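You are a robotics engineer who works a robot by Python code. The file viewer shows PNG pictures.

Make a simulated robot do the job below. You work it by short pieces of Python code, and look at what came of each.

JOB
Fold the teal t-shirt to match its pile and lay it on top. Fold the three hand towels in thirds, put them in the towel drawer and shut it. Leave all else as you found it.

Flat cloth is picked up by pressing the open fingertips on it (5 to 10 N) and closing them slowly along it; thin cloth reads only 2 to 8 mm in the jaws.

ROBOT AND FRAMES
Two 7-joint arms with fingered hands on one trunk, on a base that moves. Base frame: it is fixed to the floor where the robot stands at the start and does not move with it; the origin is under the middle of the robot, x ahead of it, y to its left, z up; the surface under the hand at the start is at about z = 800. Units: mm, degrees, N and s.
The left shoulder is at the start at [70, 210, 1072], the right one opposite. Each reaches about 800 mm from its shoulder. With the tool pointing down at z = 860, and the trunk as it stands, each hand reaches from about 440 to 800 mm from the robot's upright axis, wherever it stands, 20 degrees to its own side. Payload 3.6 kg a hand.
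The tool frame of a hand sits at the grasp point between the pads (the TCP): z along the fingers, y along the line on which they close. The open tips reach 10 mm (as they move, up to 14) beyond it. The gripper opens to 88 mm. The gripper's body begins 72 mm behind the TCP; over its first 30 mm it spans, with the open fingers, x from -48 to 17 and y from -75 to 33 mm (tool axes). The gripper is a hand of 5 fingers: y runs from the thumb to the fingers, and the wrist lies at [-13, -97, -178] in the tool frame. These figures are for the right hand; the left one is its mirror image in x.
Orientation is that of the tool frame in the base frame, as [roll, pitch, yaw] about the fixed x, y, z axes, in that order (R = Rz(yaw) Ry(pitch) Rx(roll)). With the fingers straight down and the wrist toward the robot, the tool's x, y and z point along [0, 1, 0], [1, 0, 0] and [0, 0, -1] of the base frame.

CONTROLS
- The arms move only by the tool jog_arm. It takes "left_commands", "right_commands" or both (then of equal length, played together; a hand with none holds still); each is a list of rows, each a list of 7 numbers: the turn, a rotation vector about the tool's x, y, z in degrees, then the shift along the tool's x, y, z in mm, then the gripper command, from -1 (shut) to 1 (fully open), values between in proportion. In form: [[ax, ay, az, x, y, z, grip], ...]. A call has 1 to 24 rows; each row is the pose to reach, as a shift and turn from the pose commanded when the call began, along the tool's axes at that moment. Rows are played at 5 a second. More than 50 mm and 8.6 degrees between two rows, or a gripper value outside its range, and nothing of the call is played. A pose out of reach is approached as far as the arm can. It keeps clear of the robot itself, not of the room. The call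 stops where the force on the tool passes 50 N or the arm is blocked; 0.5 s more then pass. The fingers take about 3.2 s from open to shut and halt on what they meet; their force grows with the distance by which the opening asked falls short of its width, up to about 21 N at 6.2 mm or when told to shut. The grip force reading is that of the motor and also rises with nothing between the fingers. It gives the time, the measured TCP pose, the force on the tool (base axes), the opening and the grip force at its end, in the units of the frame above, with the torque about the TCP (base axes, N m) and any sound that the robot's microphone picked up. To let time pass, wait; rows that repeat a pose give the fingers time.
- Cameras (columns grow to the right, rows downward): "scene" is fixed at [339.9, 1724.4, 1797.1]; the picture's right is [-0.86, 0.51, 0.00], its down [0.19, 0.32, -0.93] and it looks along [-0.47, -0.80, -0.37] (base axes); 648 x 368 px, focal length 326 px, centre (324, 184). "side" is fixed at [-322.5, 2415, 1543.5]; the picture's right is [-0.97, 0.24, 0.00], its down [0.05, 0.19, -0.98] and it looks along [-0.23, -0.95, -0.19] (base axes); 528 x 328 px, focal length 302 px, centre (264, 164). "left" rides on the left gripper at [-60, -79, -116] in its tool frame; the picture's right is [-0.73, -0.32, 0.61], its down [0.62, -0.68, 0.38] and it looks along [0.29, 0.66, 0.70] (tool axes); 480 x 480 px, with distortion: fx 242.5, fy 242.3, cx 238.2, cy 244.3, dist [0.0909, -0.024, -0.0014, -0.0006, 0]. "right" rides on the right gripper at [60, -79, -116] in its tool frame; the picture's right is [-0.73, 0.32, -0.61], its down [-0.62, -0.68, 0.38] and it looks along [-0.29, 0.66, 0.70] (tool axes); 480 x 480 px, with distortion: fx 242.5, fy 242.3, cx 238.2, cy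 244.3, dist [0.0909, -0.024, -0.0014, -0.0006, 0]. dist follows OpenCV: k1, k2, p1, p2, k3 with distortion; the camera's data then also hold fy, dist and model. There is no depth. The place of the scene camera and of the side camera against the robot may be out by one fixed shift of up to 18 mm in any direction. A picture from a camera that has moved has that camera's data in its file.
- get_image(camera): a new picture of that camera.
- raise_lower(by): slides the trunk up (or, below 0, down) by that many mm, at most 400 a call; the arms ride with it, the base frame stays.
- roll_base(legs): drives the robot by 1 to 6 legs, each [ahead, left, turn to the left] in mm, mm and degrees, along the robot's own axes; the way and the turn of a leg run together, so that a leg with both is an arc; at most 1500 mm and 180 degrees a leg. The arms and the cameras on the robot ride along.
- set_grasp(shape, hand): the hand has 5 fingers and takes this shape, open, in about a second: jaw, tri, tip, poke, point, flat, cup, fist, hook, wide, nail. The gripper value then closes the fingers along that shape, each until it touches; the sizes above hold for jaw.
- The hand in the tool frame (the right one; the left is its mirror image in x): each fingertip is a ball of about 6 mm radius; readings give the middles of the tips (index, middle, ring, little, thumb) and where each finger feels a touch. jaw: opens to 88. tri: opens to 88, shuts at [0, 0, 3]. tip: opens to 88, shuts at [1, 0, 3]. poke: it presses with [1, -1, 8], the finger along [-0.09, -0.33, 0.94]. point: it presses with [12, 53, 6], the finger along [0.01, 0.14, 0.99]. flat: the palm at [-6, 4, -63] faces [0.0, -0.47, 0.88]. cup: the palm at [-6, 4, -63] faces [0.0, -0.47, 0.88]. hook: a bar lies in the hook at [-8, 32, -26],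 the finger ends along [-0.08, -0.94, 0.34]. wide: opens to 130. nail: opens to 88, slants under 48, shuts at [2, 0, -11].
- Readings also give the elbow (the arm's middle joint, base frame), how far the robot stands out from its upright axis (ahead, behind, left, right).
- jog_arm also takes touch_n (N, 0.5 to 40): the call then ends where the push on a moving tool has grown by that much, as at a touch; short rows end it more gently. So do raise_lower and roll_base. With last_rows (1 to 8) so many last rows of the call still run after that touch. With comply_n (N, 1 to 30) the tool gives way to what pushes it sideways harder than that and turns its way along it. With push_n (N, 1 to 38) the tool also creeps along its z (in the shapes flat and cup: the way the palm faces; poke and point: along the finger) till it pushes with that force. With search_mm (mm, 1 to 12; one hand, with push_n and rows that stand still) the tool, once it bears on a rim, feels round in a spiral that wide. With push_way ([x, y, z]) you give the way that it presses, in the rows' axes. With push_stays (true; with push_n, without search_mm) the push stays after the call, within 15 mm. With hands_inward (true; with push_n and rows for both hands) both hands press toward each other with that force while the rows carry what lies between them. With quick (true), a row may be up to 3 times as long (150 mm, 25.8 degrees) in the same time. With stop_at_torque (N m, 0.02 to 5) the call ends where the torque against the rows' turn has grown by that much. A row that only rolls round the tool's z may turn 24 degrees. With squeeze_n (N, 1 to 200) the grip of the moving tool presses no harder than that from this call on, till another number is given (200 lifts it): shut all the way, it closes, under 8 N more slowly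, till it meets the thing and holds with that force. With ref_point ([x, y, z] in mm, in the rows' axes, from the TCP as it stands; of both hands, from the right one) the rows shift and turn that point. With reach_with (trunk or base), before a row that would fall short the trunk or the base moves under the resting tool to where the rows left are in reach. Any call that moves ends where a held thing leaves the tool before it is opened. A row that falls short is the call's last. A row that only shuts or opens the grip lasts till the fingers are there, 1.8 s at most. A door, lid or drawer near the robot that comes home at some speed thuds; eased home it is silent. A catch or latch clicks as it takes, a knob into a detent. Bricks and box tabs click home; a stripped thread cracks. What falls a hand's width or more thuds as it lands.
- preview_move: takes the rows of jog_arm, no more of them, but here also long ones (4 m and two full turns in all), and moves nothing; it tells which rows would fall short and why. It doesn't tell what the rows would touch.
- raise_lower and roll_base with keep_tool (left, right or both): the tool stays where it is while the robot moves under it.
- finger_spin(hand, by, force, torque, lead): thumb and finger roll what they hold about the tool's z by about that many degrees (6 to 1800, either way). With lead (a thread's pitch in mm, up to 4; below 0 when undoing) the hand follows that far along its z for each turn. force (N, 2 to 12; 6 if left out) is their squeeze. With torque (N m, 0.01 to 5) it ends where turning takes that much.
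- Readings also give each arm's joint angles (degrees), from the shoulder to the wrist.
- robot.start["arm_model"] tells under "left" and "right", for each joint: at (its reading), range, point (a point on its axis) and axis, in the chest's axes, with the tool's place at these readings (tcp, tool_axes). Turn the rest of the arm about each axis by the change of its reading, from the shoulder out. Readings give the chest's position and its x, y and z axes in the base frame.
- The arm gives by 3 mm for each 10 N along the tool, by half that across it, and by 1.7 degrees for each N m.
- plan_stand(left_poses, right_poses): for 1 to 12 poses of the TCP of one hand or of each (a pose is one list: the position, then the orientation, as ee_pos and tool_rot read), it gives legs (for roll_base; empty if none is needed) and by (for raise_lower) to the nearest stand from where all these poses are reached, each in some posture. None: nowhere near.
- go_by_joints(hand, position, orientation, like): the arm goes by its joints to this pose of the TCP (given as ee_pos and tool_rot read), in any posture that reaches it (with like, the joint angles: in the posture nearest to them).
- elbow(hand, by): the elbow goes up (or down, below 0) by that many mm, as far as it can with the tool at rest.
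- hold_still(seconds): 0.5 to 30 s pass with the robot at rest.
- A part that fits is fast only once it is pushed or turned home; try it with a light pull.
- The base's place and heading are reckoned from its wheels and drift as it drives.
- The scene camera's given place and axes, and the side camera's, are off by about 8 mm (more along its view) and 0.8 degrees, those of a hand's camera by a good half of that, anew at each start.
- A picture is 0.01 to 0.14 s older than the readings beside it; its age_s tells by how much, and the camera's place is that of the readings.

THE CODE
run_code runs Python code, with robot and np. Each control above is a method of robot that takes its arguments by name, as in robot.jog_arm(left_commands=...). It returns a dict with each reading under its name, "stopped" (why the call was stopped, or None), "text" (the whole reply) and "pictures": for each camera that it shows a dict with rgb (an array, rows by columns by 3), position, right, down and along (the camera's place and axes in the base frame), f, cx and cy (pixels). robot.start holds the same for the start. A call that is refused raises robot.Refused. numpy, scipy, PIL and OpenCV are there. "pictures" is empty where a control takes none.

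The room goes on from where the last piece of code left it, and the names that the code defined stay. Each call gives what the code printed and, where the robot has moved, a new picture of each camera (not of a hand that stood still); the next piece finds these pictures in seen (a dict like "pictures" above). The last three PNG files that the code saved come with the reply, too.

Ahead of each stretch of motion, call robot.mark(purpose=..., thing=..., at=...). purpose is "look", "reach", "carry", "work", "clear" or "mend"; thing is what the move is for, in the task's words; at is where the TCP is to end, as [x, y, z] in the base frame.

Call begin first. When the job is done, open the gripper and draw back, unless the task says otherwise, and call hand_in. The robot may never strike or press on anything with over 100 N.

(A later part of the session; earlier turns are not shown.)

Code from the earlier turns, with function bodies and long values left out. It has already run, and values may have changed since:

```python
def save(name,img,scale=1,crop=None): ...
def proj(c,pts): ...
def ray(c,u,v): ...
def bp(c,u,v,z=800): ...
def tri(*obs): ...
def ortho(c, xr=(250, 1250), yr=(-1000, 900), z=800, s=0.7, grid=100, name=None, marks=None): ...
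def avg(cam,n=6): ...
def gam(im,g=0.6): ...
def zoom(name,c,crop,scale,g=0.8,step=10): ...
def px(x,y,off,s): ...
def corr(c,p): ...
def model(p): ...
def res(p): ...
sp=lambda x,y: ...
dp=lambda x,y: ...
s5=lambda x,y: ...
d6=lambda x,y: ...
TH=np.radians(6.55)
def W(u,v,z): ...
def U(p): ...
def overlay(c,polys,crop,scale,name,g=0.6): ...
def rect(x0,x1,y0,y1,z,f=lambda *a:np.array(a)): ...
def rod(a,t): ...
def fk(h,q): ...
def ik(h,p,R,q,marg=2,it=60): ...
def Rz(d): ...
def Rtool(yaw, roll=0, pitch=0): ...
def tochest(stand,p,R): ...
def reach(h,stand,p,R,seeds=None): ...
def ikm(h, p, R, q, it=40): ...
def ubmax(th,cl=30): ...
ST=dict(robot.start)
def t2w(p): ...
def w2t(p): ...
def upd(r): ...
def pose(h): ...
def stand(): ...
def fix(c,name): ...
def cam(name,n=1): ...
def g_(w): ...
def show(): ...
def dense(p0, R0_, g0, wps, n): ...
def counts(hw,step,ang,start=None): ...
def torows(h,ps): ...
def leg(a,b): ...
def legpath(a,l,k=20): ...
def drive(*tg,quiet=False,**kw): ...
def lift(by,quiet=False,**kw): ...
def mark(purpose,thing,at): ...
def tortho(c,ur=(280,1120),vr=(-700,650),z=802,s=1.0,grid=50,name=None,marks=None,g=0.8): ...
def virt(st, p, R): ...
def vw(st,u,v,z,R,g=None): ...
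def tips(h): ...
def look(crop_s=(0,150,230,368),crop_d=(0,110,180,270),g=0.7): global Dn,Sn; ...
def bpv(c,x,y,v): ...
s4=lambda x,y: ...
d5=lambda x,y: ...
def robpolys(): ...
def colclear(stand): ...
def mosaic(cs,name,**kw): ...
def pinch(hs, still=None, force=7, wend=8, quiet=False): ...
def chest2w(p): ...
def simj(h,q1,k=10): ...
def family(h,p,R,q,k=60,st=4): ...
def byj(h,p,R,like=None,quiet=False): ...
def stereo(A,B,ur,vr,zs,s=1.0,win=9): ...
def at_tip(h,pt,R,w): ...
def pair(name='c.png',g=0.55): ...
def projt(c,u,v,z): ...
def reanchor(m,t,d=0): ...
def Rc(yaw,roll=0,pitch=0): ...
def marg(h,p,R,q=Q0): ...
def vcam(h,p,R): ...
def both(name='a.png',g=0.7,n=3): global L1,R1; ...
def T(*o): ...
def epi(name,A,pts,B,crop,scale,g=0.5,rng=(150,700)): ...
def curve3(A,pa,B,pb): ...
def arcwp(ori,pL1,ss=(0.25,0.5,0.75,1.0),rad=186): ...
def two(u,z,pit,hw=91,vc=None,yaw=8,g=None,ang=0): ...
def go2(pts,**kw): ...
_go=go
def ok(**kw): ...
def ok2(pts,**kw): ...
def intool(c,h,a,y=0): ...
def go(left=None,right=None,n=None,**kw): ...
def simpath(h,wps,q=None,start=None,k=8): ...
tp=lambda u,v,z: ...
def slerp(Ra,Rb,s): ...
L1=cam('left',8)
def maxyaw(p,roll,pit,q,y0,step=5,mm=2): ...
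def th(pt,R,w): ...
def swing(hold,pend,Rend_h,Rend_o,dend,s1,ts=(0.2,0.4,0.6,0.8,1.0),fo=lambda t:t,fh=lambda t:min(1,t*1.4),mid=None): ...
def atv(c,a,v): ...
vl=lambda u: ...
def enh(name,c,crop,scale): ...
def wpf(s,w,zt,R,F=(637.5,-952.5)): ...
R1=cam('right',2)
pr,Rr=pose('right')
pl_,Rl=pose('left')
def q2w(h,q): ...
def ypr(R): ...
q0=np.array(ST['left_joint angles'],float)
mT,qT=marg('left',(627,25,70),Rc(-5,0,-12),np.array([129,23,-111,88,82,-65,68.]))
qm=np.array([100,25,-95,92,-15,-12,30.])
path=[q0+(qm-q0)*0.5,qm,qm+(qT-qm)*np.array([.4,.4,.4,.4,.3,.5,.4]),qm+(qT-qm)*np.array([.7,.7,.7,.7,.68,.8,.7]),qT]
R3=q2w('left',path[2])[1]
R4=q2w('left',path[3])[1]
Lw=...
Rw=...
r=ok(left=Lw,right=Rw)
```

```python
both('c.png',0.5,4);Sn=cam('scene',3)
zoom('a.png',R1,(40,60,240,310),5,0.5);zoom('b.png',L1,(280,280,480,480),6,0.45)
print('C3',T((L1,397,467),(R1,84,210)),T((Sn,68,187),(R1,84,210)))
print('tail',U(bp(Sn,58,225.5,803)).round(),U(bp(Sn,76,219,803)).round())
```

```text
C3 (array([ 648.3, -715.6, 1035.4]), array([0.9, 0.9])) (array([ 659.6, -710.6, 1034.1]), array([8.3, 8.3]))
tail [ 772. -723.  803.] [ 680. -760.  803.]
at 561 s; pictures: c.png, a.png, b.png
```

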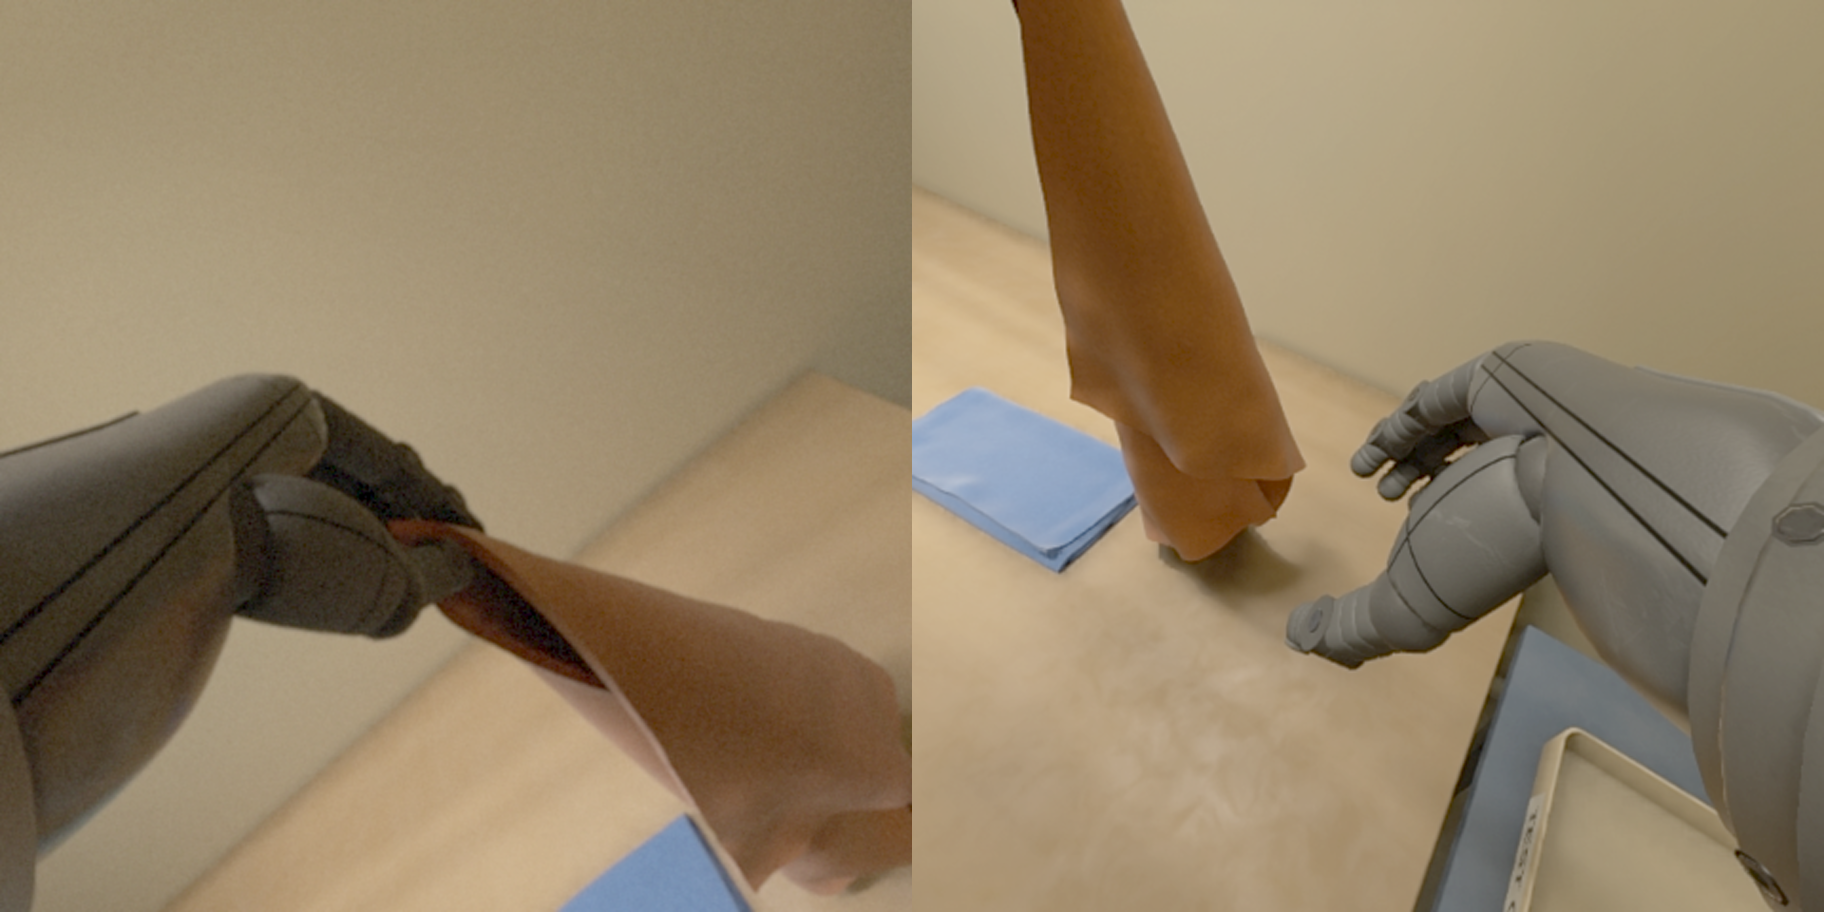

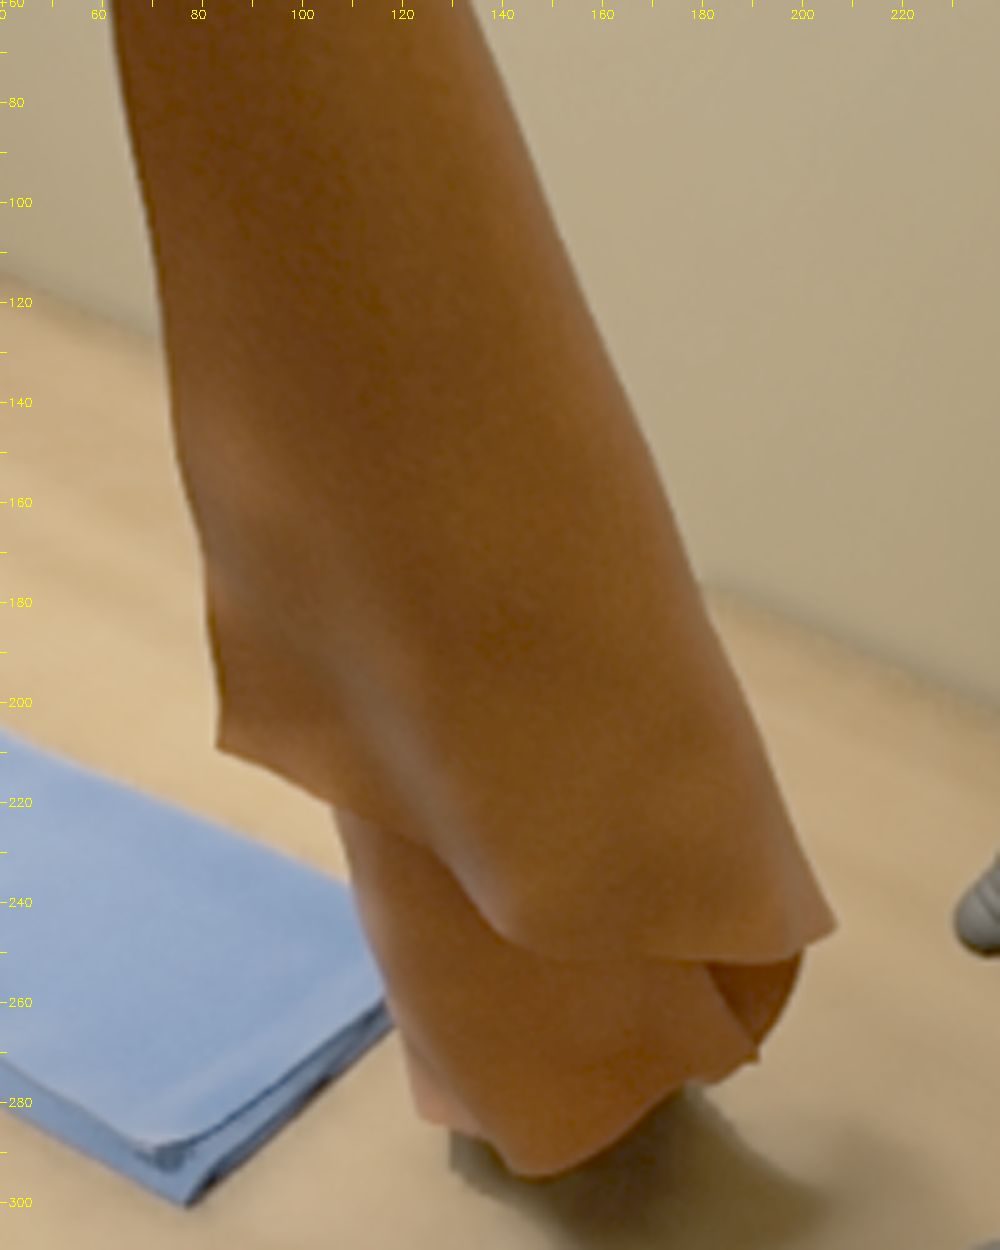

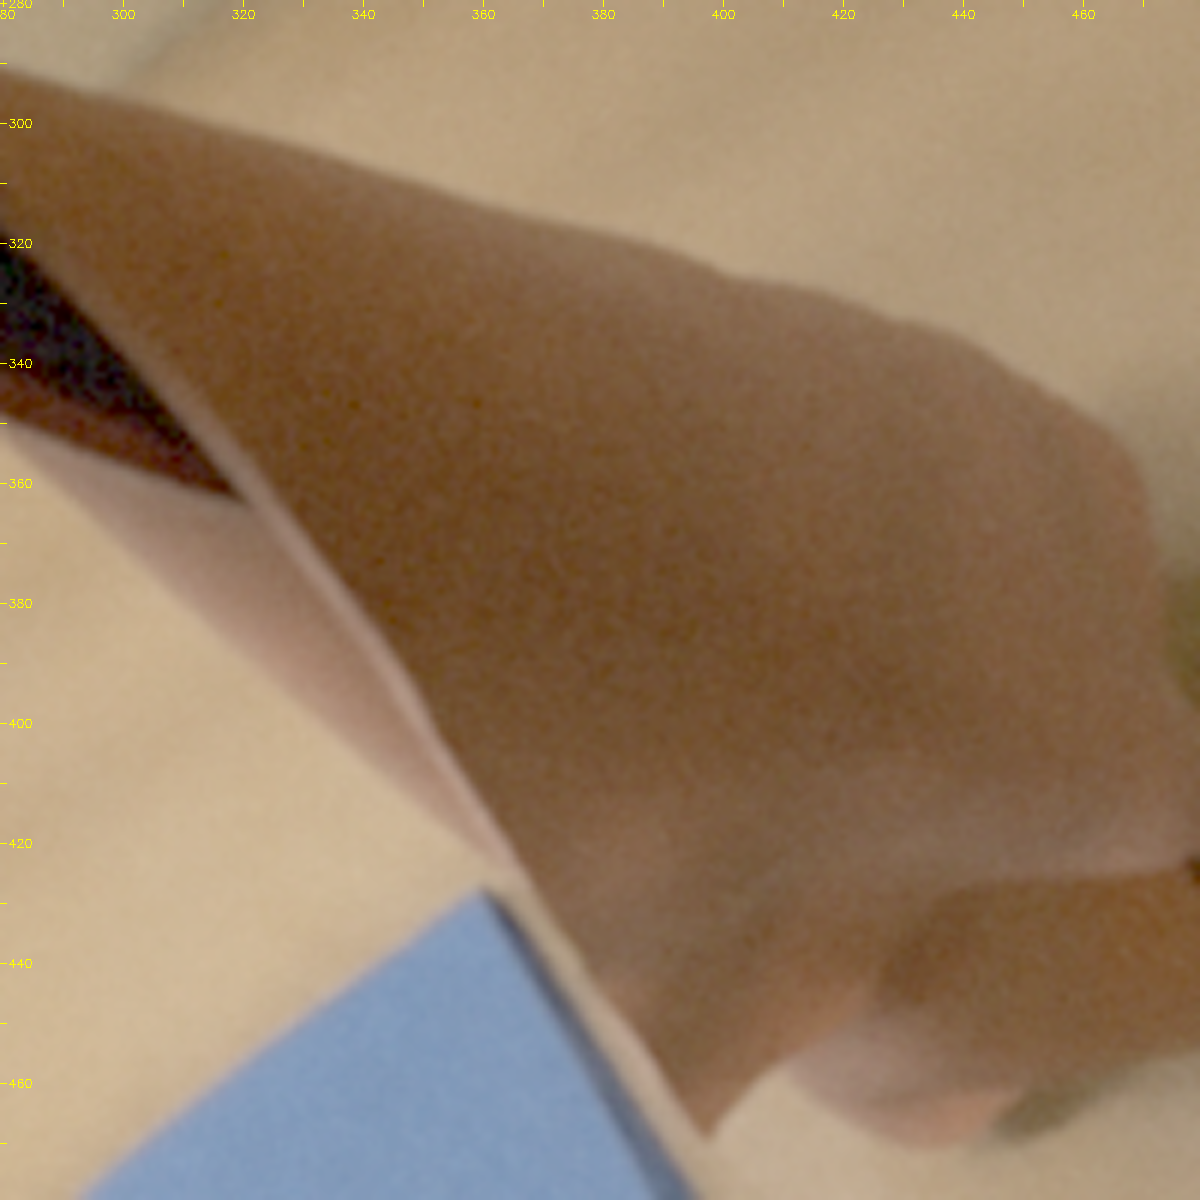

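```python
print('long');curve3(R1,[(95,214),(106,221),(125,229),(140,247)],L1,[(397,469),(404,461),(411,455),(424,444),(432,433),(442,427),(460,426),(479,423)])
print('short');curve3(R1,[(83,195),(80,170),(75,150),(70,105)],L1,[(397,469),(387,454),(376,439),(365,422),(346,392),(324,362),(300,336)])
qR=np.array(ST['right_joint angles'],float);qL=np.array(ST['left_joint angles'],float)
for p in [(627,25,95),(627,-30,95),(600,-60,95),(627,60,95)]:print('L',p,[(pt,maxyaw(p,0,pt,qL,20)[0]) for pt in(-10,-20)])
for p in [(560,0,-150),(560,50,-150),(560,-40,-150)]:print('R(mirror)',p,[(r,maxyaw(p,r,0,np.array([24,-4,-46,104,-67,-78,146.]),60)[0]) for r in(-80,-92)])
```

```text
long
(95, 214) [413. 453.] [ 649. -737. 1039.] 0.1
(106, 221) [423. 444.] [ 652. -748. 1031.] 0.0
(125, 229) [452. 426.] [ 653. -781. 1033.] 0.0
(140, 247) [479. 423.] [ 650. -800. 1012.] 0.9
short
(83, 195) [387. 454.] [ 655. -720. 1058.] 0.0
(80, 170) [375. 438.] [ 660. -729. 1094.] 0.0
(75, 150) [370. 430.] [ 660. -736. 1120.] 0.1
(70, 105) [353. 403.] [ 666. -748. 1164.] 0.1
L (627, 25, 95) [(-10, 35), (-20, 35)]
L (627, -30, 95) [(-10, 25), (-20, 30)]
L (600, -60, 95) [(-10, 25), (-20, 30)]
L (627, 60, 95) [(-10, 35), (-20, 40)]
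R(mirror) (560, 0, -150) [(-80, 80), (-92, 90)]
R(mirror) (560, 50, -150) [(-80, 90), (-92, 95)]
R(mirror) (560, -40, -150) [(-80, 75), (-92, 80)]
at 561 s; pictures: none, as the robot has not moved
```

```python
st=stand().copy();st[3]+=45
Rr=Rtool(-76,88,0);pr=W(572,-835,1105)
pc,Rc_=tochest(st,pr,Rr)
qT,e,m=ikm('right',pc,Rc_,np.array([21,-1,-43,115,-66,-78,143.]));print(qT.round(),e,m)
for t in np.linspace(0,1,7):
    q=qR+(qT-qR)*t;p,R,P_,X=fk('right',q);print(round(t,2),(U(chest2w(p))+[0,0,45]).round(),'elbow',(U(chest2w(P_[3]))+[0,0,45]).round(),U(Rz(np.degrees(TH))@R[:,2]).round(2))
print(ok(left=[(W(700,-775,1290),Rtool(31,0,-14),None)]),ok(left=[(W(700,-765,1290),Rtool(36,0,-16),None)]))
```

```text
[  0.  -7. -39. 118. -76. -65. 141.] 0.39146328358675286 15.600112967012608
0.0 [ 582. -964. 1188.] elbow [  275. -1269.  1305.] [-0.1  0.6 -0.8]
0.17 [ 602. -900. 1112.] elbow [  337. -1232.  1266.] [-0.1  0.4 -0.9]
0.33 [ 607. -815. 1069.] elbow [  373. -1184.  1196.] [ 0.1  0.4 -0.9]
0.5 [ 600. -734. 1068.] elbow [  371. -1127.  1111.] [ 0.2  0.6 -0.8]
0.67 [ 595. -701. 1098.] elbow [  329. -1066.  1033.] [ 0.5  0.8 -0.5]
0.83 [ 595. -740. 1120.] elbow [  255. -1001.   980.] [ 0.8  0.6 -0.2]
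1.0 [ 572. -835. 1105.] elbow [ 166. -938.  964.] [ 1.   0.2 -0. ]
True True
at 561 s; pictures: scene, side
```

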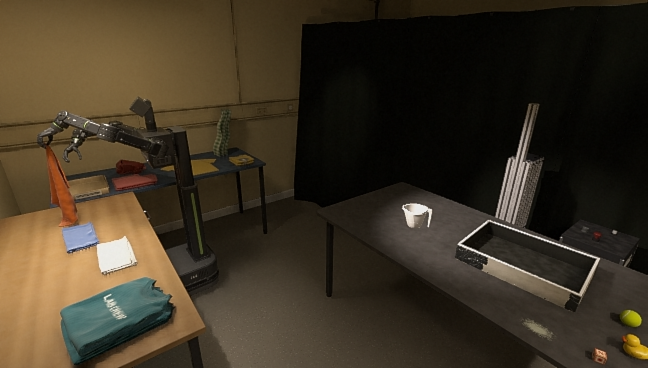

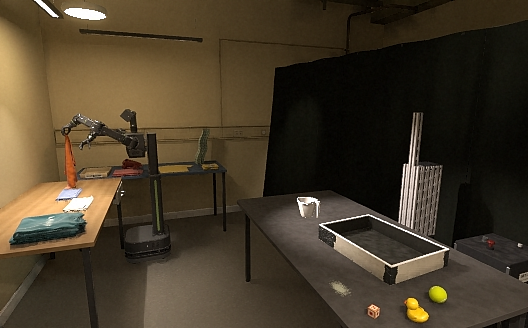

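```python
def plan(dz):
    Lw=[(W(700,-762,1290+dz),Rtool(12,0,-14),None),(W(700,-765,1290+dz),Rtool(28,0,-15),None),(W(700,-765,1290+dz),Rtool(36,0,-16),None)]
    out=[]
    for a,b in[((-18,48,0),(-48,70,0)),((-10,62,0),(-42,80,0)),((-25,40,0),(-55,62,0))]:
        out.append([(W(590,-930,1095+dz),Rtool(*a),None),(W(582,-885,1070+dz),Rtool(*b),None),(W(574,-840,1060+dz),Rtool(-76,88,0),g_(60))])
    return Lw,out
Lw,cs=plan(0)
for i,Rw in enumerate(cs):
    simpath('right',Rw);print(i,ok(left=Lw,right=Rw))
```

```text
0 [  98.   67. -102.  127.   45.  -40.  118.] err 0 m 17
1 [ 50.  49. -71. 136.  -9. -80. 155.] err 0 m 1
2 [ 11.   4. -48. 119. -68. -80. 146.] err 0 m 1
0 True
0 [ 88.  72. -98. 122.  48. -17. 111.] err 0 m 22
1 [ 47.  54. -73. 134. -20. -65. 167.] err 0 m 5
2 [ 11.   4. -48. 119. -68. -80. 146.] err 0 m 1
1 True
0 [ 103.   62. -104.  129.   45.  -55.  123.] err 0 m 15
1 [  94.   49. -109.  135.   13.  -80.  171.] err 15 m 1
right hand would fall short: row 9, 10, 11, 12, 13, 14, 15 (row 9: joint 6, 7 at its end (1 is at the shoulder); short by 4.0 mm and 2.0 degrees; another posture of the arm reaches the last pose; with reach_with the robot looks for a place from which the rows are in reach)
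2 False
at 561 s; pictures: scene, side
```

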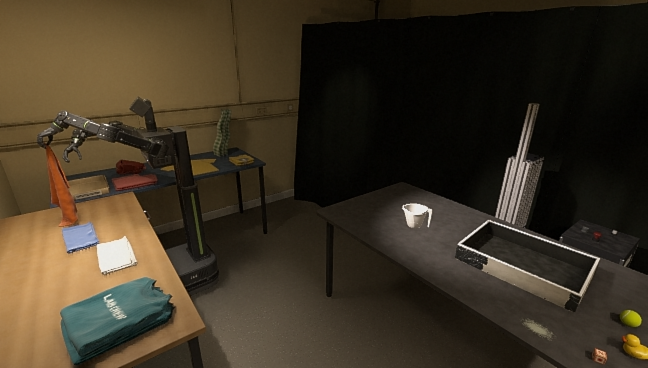

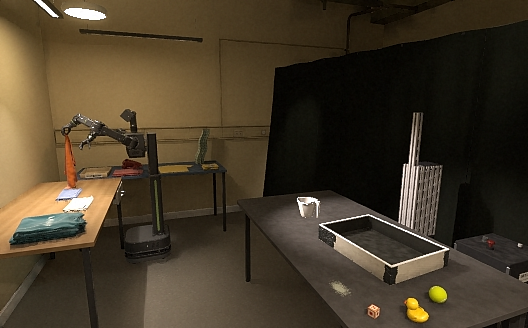

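```python
Lw,cs=plan(42);Rw=cs[1]
mark('reach','orange hand towel',Rw[-1][0])
lift(42,quiet=True)
if ok(left=Lw,right=Rw):
    go(left=Lw,right=Rw,n=[7,7,7])
    both('c.png',0.55,1);look(crop_s=(10,120,150,260),crop_d=(30,115,150,215))
```

```text
t 567.0 stopped None stand [  73.5 -785.7   -0.5 1261.4]
left [ 700.7 -764.3 1332.8] yaw 36 z [0.22, 0.15, -0.96] F [ 0.9  0.3 -0.9] w 0.0 gf 21.0 q [138, -7, -131, 60, 101, -81, 89]
right [ 573.4 -838.6 1101.9] yaw -76 z [0.97, 0.24, -0.04] F [-1.9  0.7  2.6] w 60.0 gf 0.2 q [11, 4, -49, 120, -69, -81, 145]
at 567 s; pictures: scene, right, left, side, c.png, a.png, b.png
```

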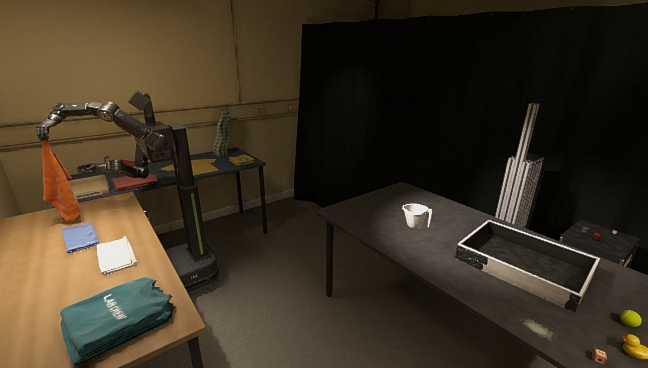

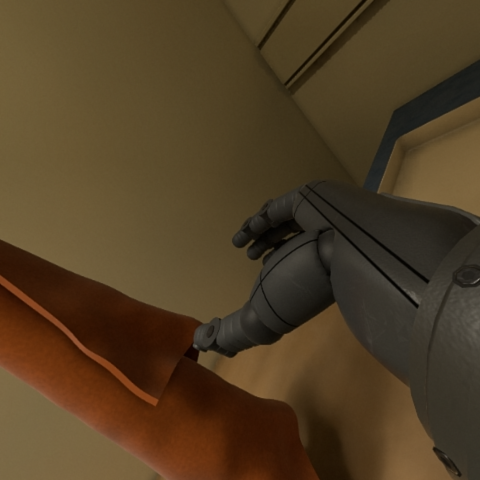

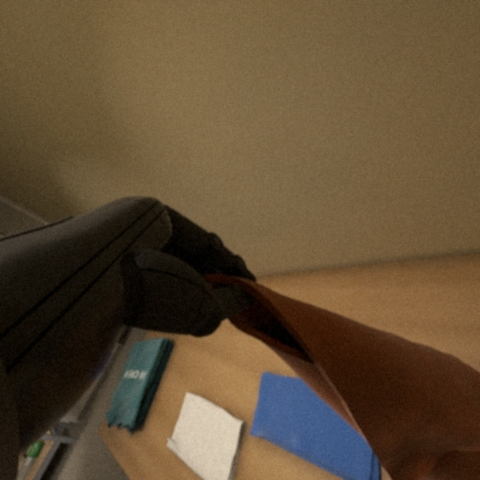

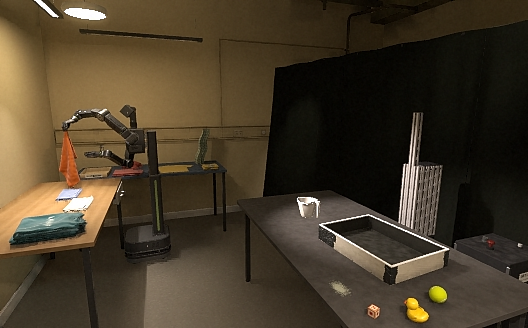

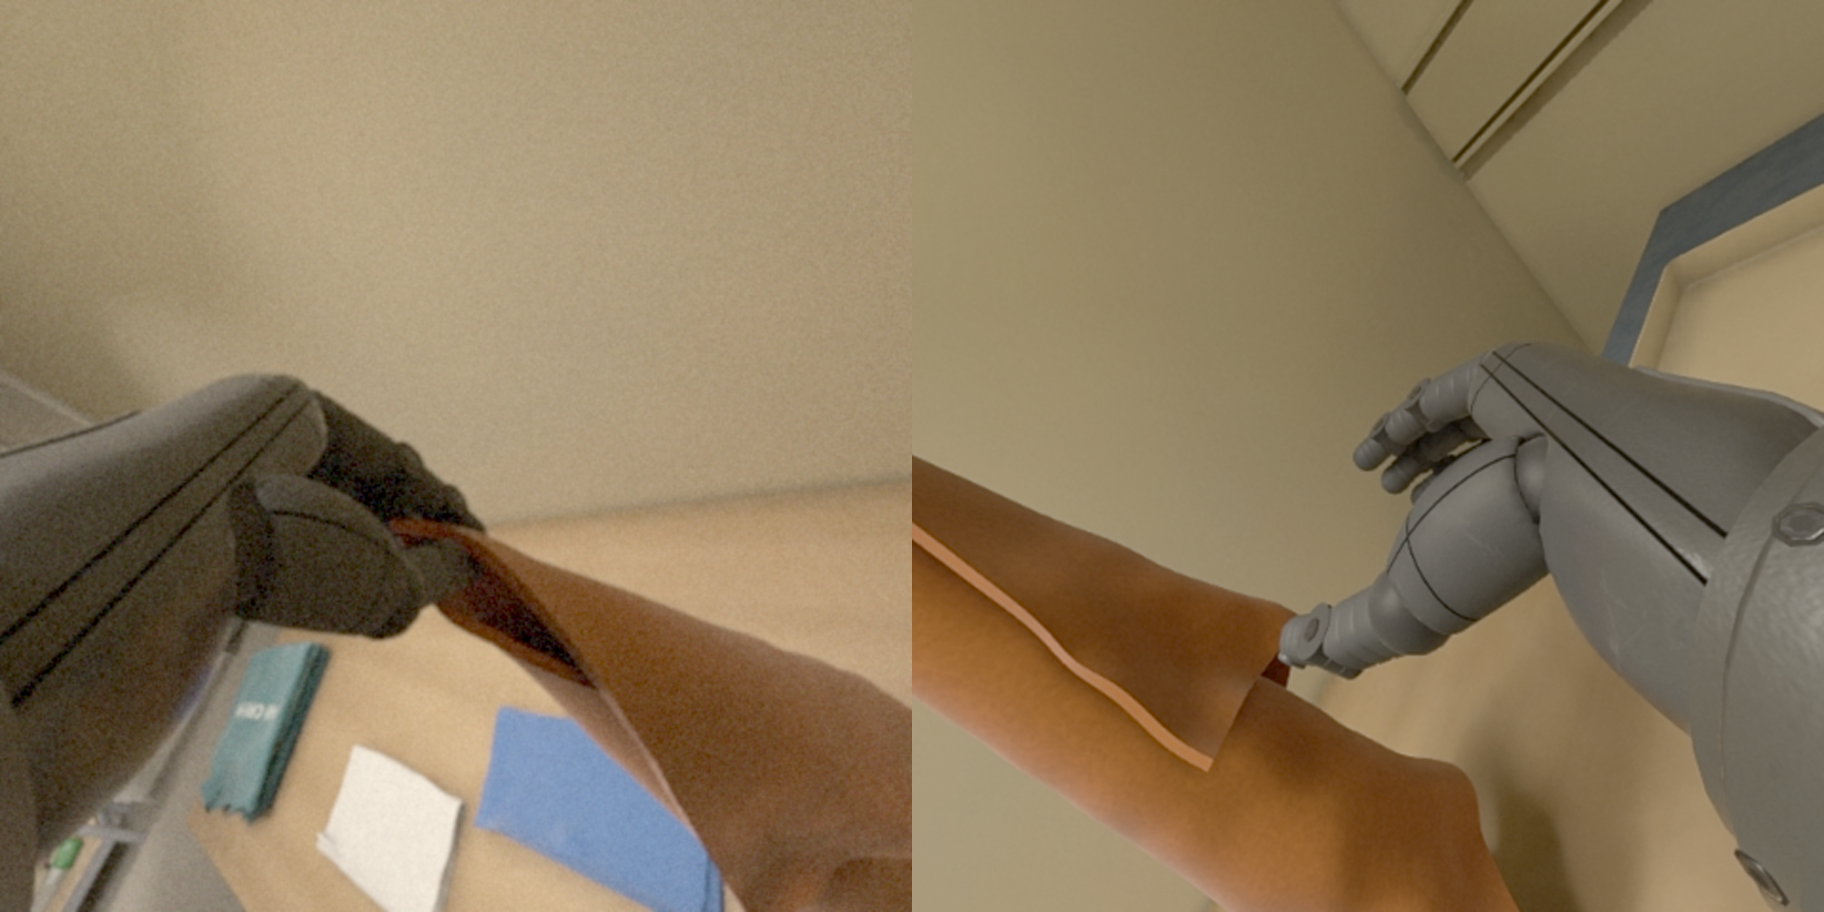

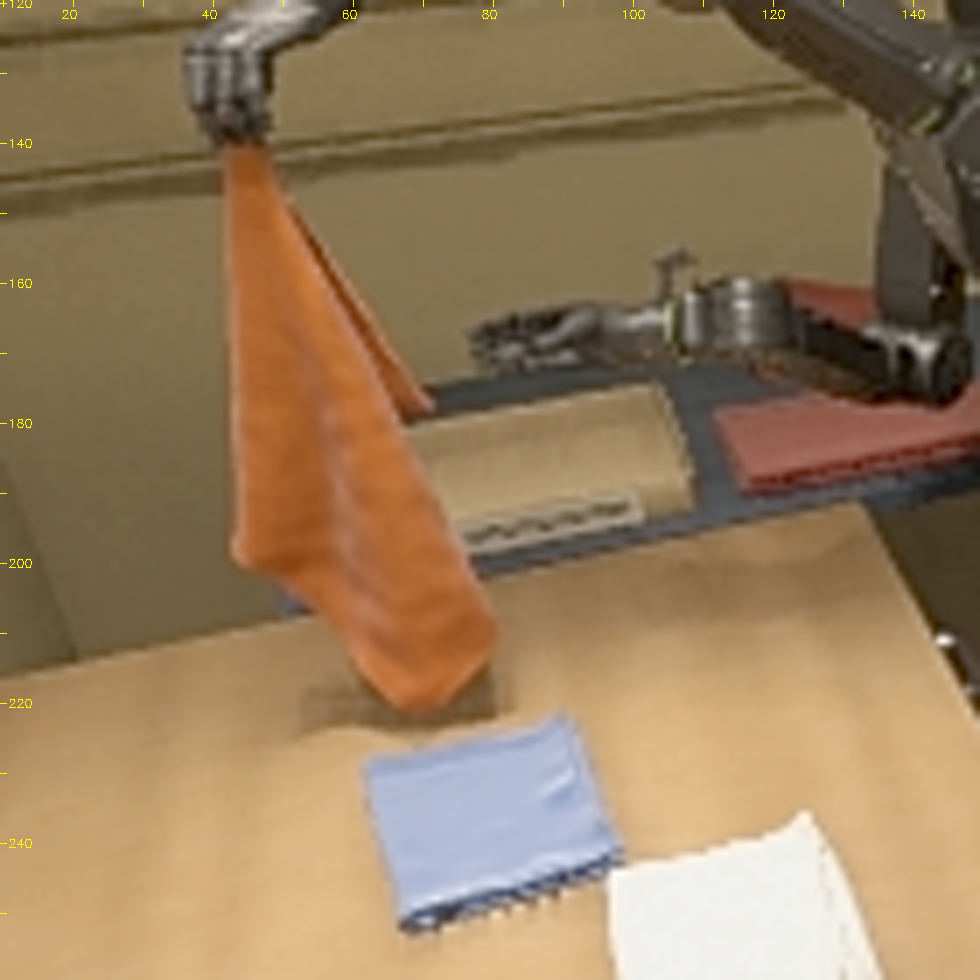

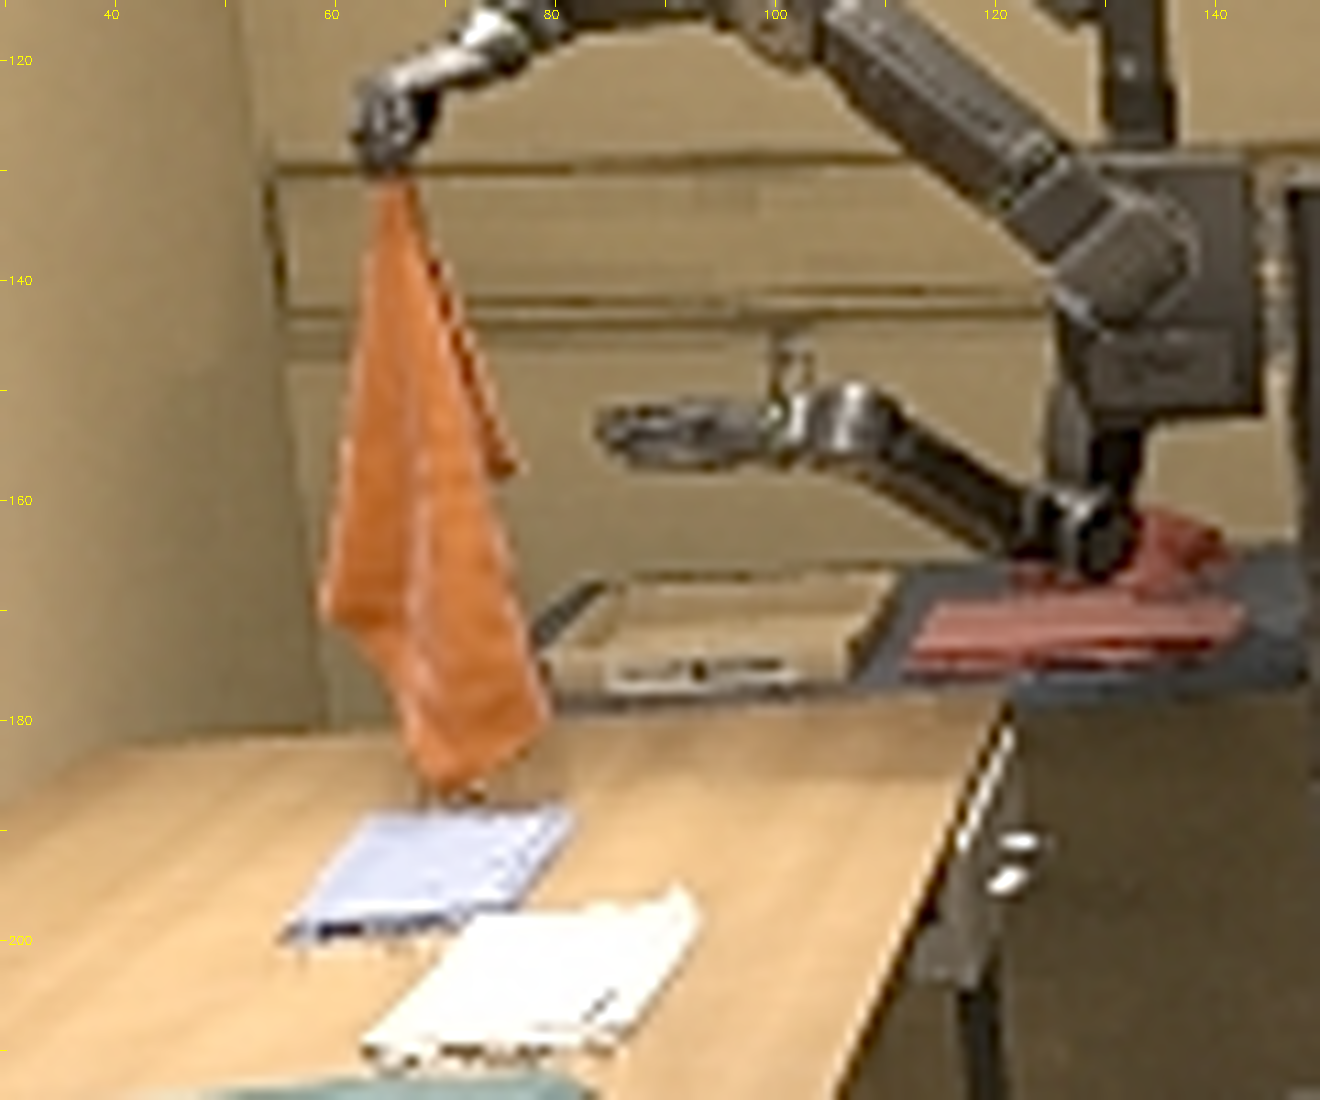

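```python
upd(robot.hold_still(seconds=2))
both('c.png',0.55,3);Sn=cam('scene',2);Dn=cam('side',2)
zoom('a.png',R1,(0,230,260,480),5,0.55);zoom('b.png',Sn,(35,135,95,225),12,0.7)
```

```text
at 570 s; pictures: scene, side, c.png, a.png, b.png
```

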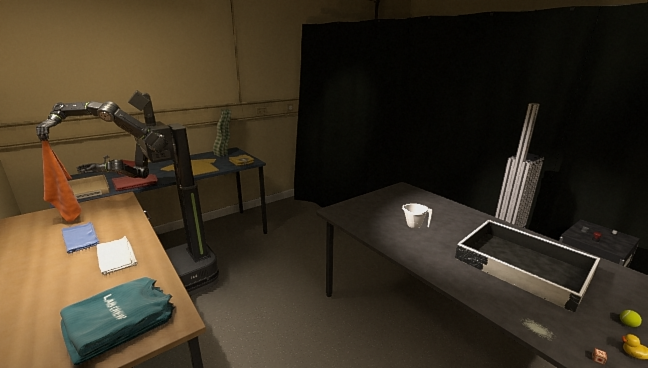

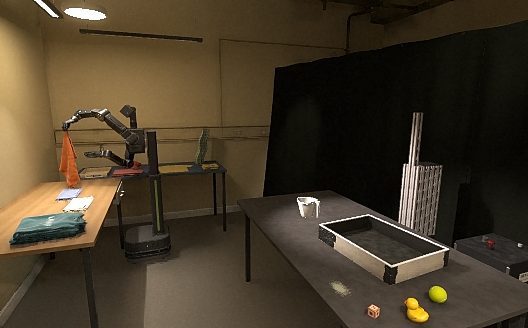

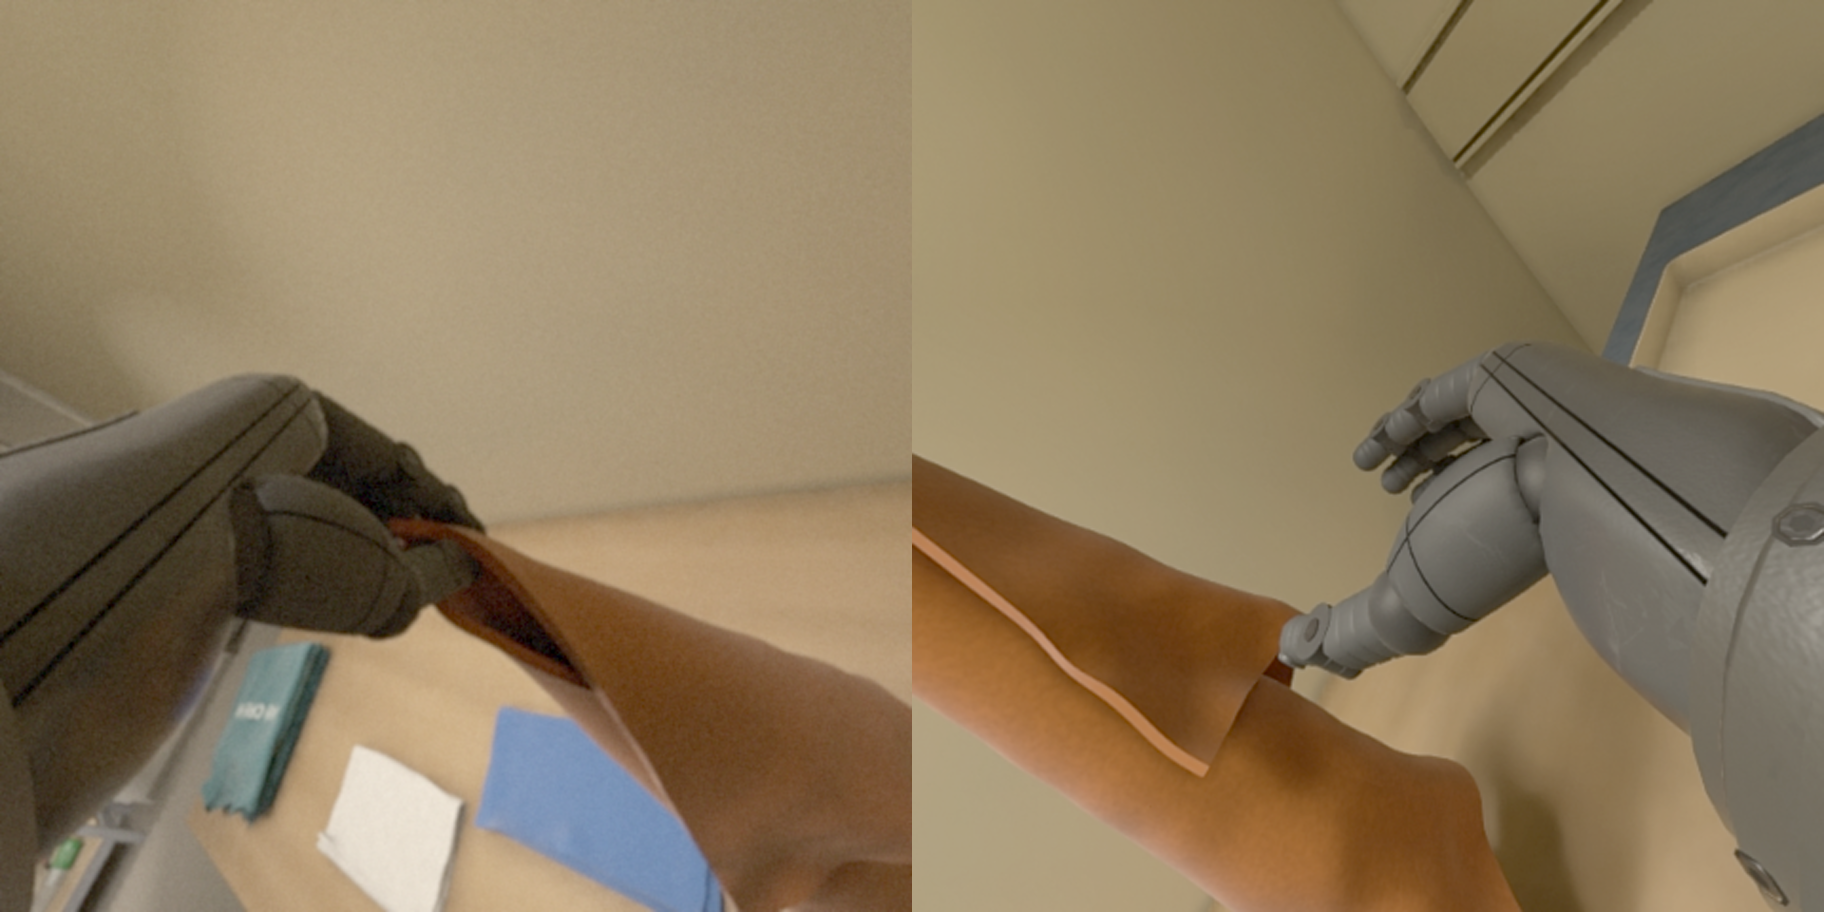

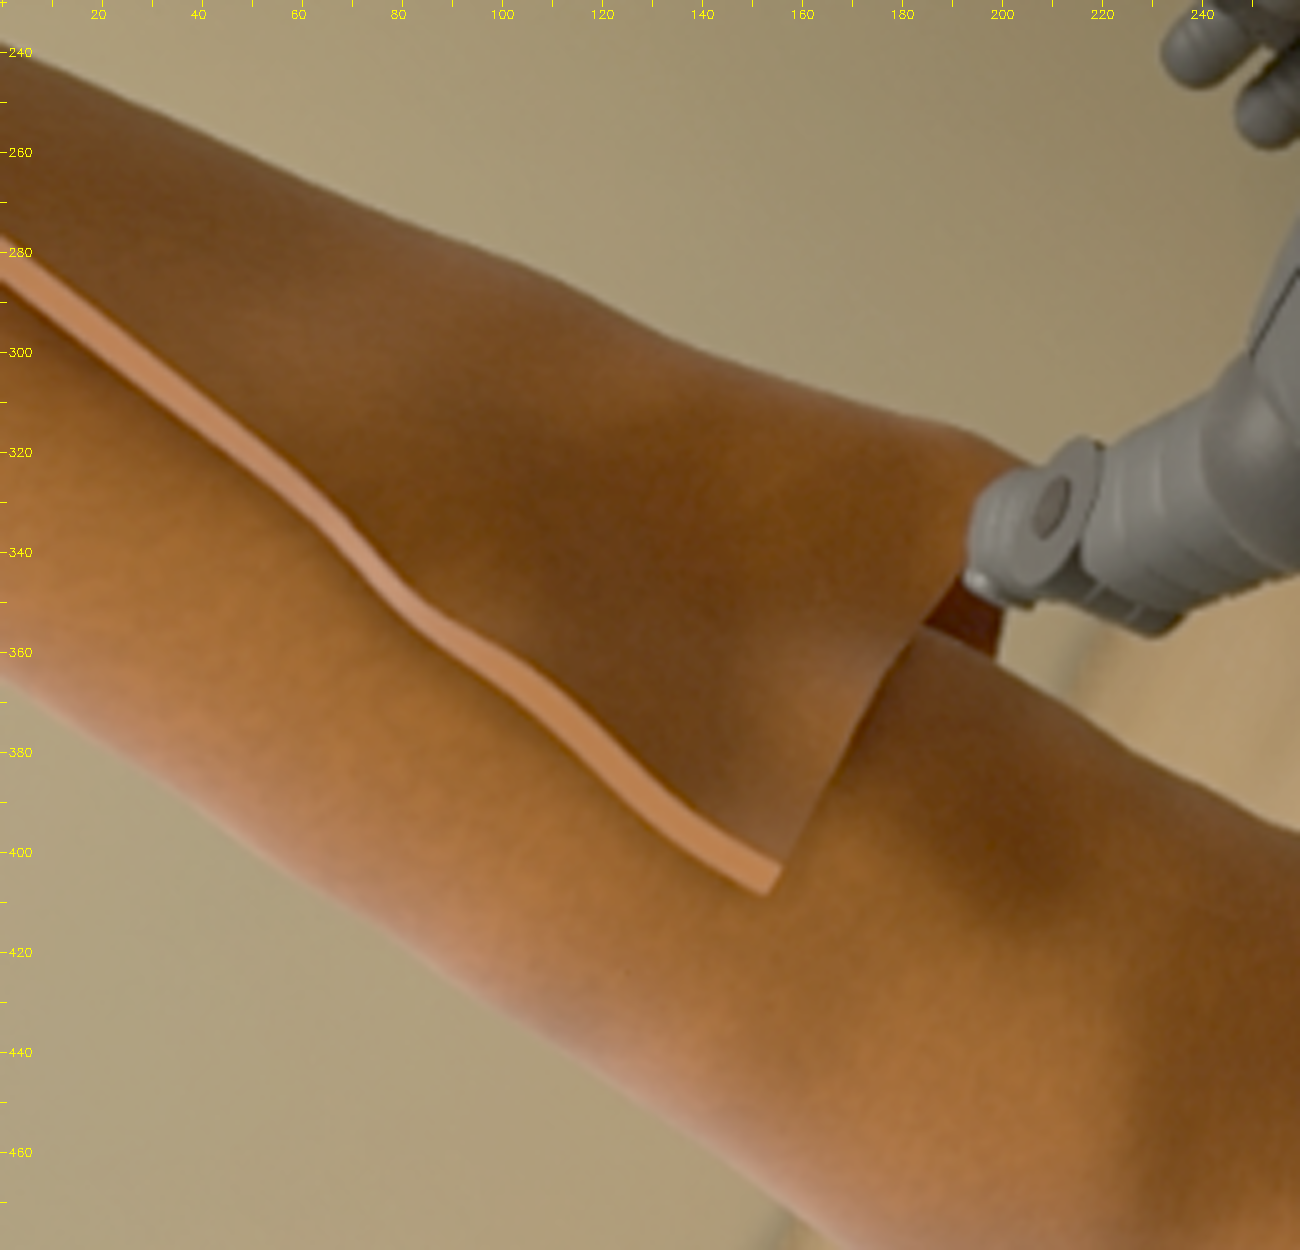

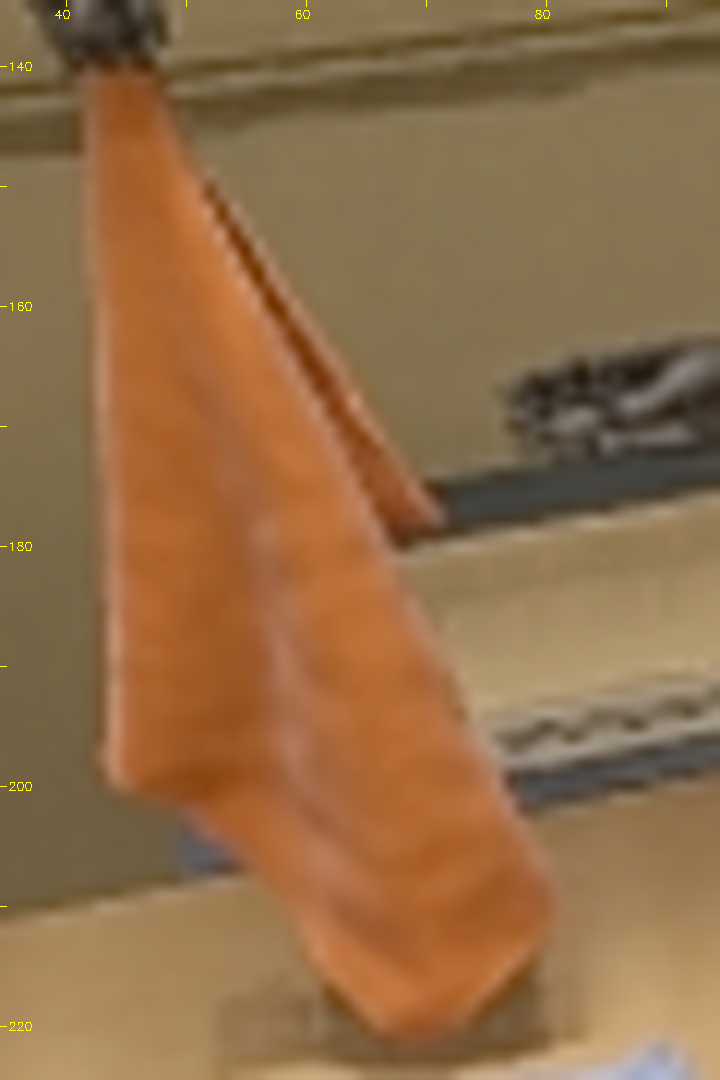

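```python
def atu(c,a,u):
    o=U(c['position']);d=U(c['position']+ray(c,*a))-o;return (o+d*(u-o[0])/d[0]).round()
print('C3',T((Sn,71.3,177.7),(R1,154,405.5)))
SE=[(305,356),(325,382),(340,403),(352,425),(367,450),(380,468),(386,479),(400,500),(415,520)]
print('short');curve3(R1,[(0,281),(40,311),(66,335),(82,352),(105,367),(135,393),(154,405)],L1,SE)
print('short (scene)');curve3(R1,[(0,281),(66,335),(105,367)],Sn,[(52,149),(56,155),(61,163),(66,171),(71.3,177.7)])
print('long (scene)');curve3(R1,[(165,385),(175,367),(184,354),(191,345)],Sn,[(71.3,177.7),(67,179.5),(60,183),(53,187)])
for a in[(154,405.5),(175,367),(191,345)]:print(a,[atu(R1,a,u).tolist() for u in(630,645,660,675)])
print('pleat near silhouette (scene)',[atv(Sn,a,-755).tolist() for a in[(63,172),(66,179),(69,185)]])
print('pleat sides',[atu(R1,a,680).tolist() for a in[(185,355),(60,398),(120,440)]])
```

```text
C3 (array([ 639.9, -759.3, 1075.7]), array([1.5, 1.5]))
short
(0, 281) [359. 437.] [ 656. -777. 1198.] 0.1
(40, 311) [371. 455.] [ 648. -774. 1170.] 0.1
(66, 335) [377. 463.] [ 644. -770. 1149.] 0.1
(82, 352) [379. 466.] [ 643. -766. 1135.] 0.0
(105, 367) [386. 479.] [ 636. -765. 1119.] 0.0
(135, 393) [393. 489.] [ 630. -761. 1094.] 0.1
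(154, 405) [398. 497.] [ 625. -761. 1081.] 0.0
short (scene)
(0, 281) [ 58. 159.] [ 674. -776. 1201.] 0.2
(66, 335) [ 64. 167.] [ 662. -768. 1148.] 0.2
(105, 367) [ 67. 172.] [ 653. -763. 1115.] 0.2
long (scene)
(165, 385) [ 70. 178.] [ 647. -771. 1072.] 0.0
(175, 367) [ 63. 181.] [ 686. -784. 1055.] 0.0
(184, 354) [ 60. 183.] [ 704. -797. 1045.] 0.6
(191, 345) [ 60. 183.] [ 705. -808. 1043.] 1.1
(154, 405.5) [[630.0, -760.0, 1078.0], [645.0, -758.0, 1072.0], [660.0, -756.0, 1065.0], [675.0, -754.0, 1059.0]]
(175, 367) [[630.0, -784.0, 1080.0], [645.0, -784.0, 1073.0], [660.0, -784.0, 1066.0], [675.0, -784.0, 1060.0]]
(191, 345) [[630.0, -802.0, 1077.0], [645.0, -803.0, 1071.0], [660.0, -804.0, 1064.0], [675.0, -805.0, 1057.0]]
pleat near silhouette (scene) [[671.0, -755.0, 1122.0], [667.0, -755.0, 1076.0], [662.0, -755.0, 1035.0]]
pleat sides [[680.0, -796.0, 1055.0], [680.0, -733.0, 1122.0], [680.0, -726.0, 1066.0]]
at 570 s; pictures: none, as the robot has not moved
```

```python
for yw in(-82,-79,-76,-73):
    Rg=Rtool(yw,90,0)
    wp=[th((600,-752,1097),Rg,54),th((642,-746,1096),Rg,48),th((646,-770,1096),Rg,36),th((648,-792,1096),Rg,30)]
    r=ok(right=wp);print(yw,r)
    if r:break
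if r:
    mark('reach','orange hand towel',wp[-1][0])
    go(right=wp,n=[3,3,3,3])
    both('c.png',0.55,2);zoom('a.png',R1,(80,200,320,420),5,0.5)
```

```text
right hand would fall short: row 2, 3, 4, 5 (row 2: the arm would meet the robot's body; short by 13.0 mm and 1.0 degrees; another posture of the arm reaches the last pose; with reach_with the robot looks for a place from which the rows are in reach)
-82 False
-79 True
t 573.1 stopped None stand [  73.5 -785.7   -0.5 1261.2]
left [ 700.1 -763.9 1332.9] yaw 36 z [0.22, 0.15, -0.96] F [ 0.6  0.4 -0.9] w 0.0 gf 20.5 q [138, -7, -131, 61, 101, -81, 89]
right [ 650.3 -812.4 1096.6] yaw -79 z [0.98, 0.19, 0.0] F [-1.4  0.9  2.5] w 30.7 gf 0.2 q [23, -2, -48, 99, -68, -80, 155]
at 574 s; pictures: scene, right, side, c.png, a.png
```

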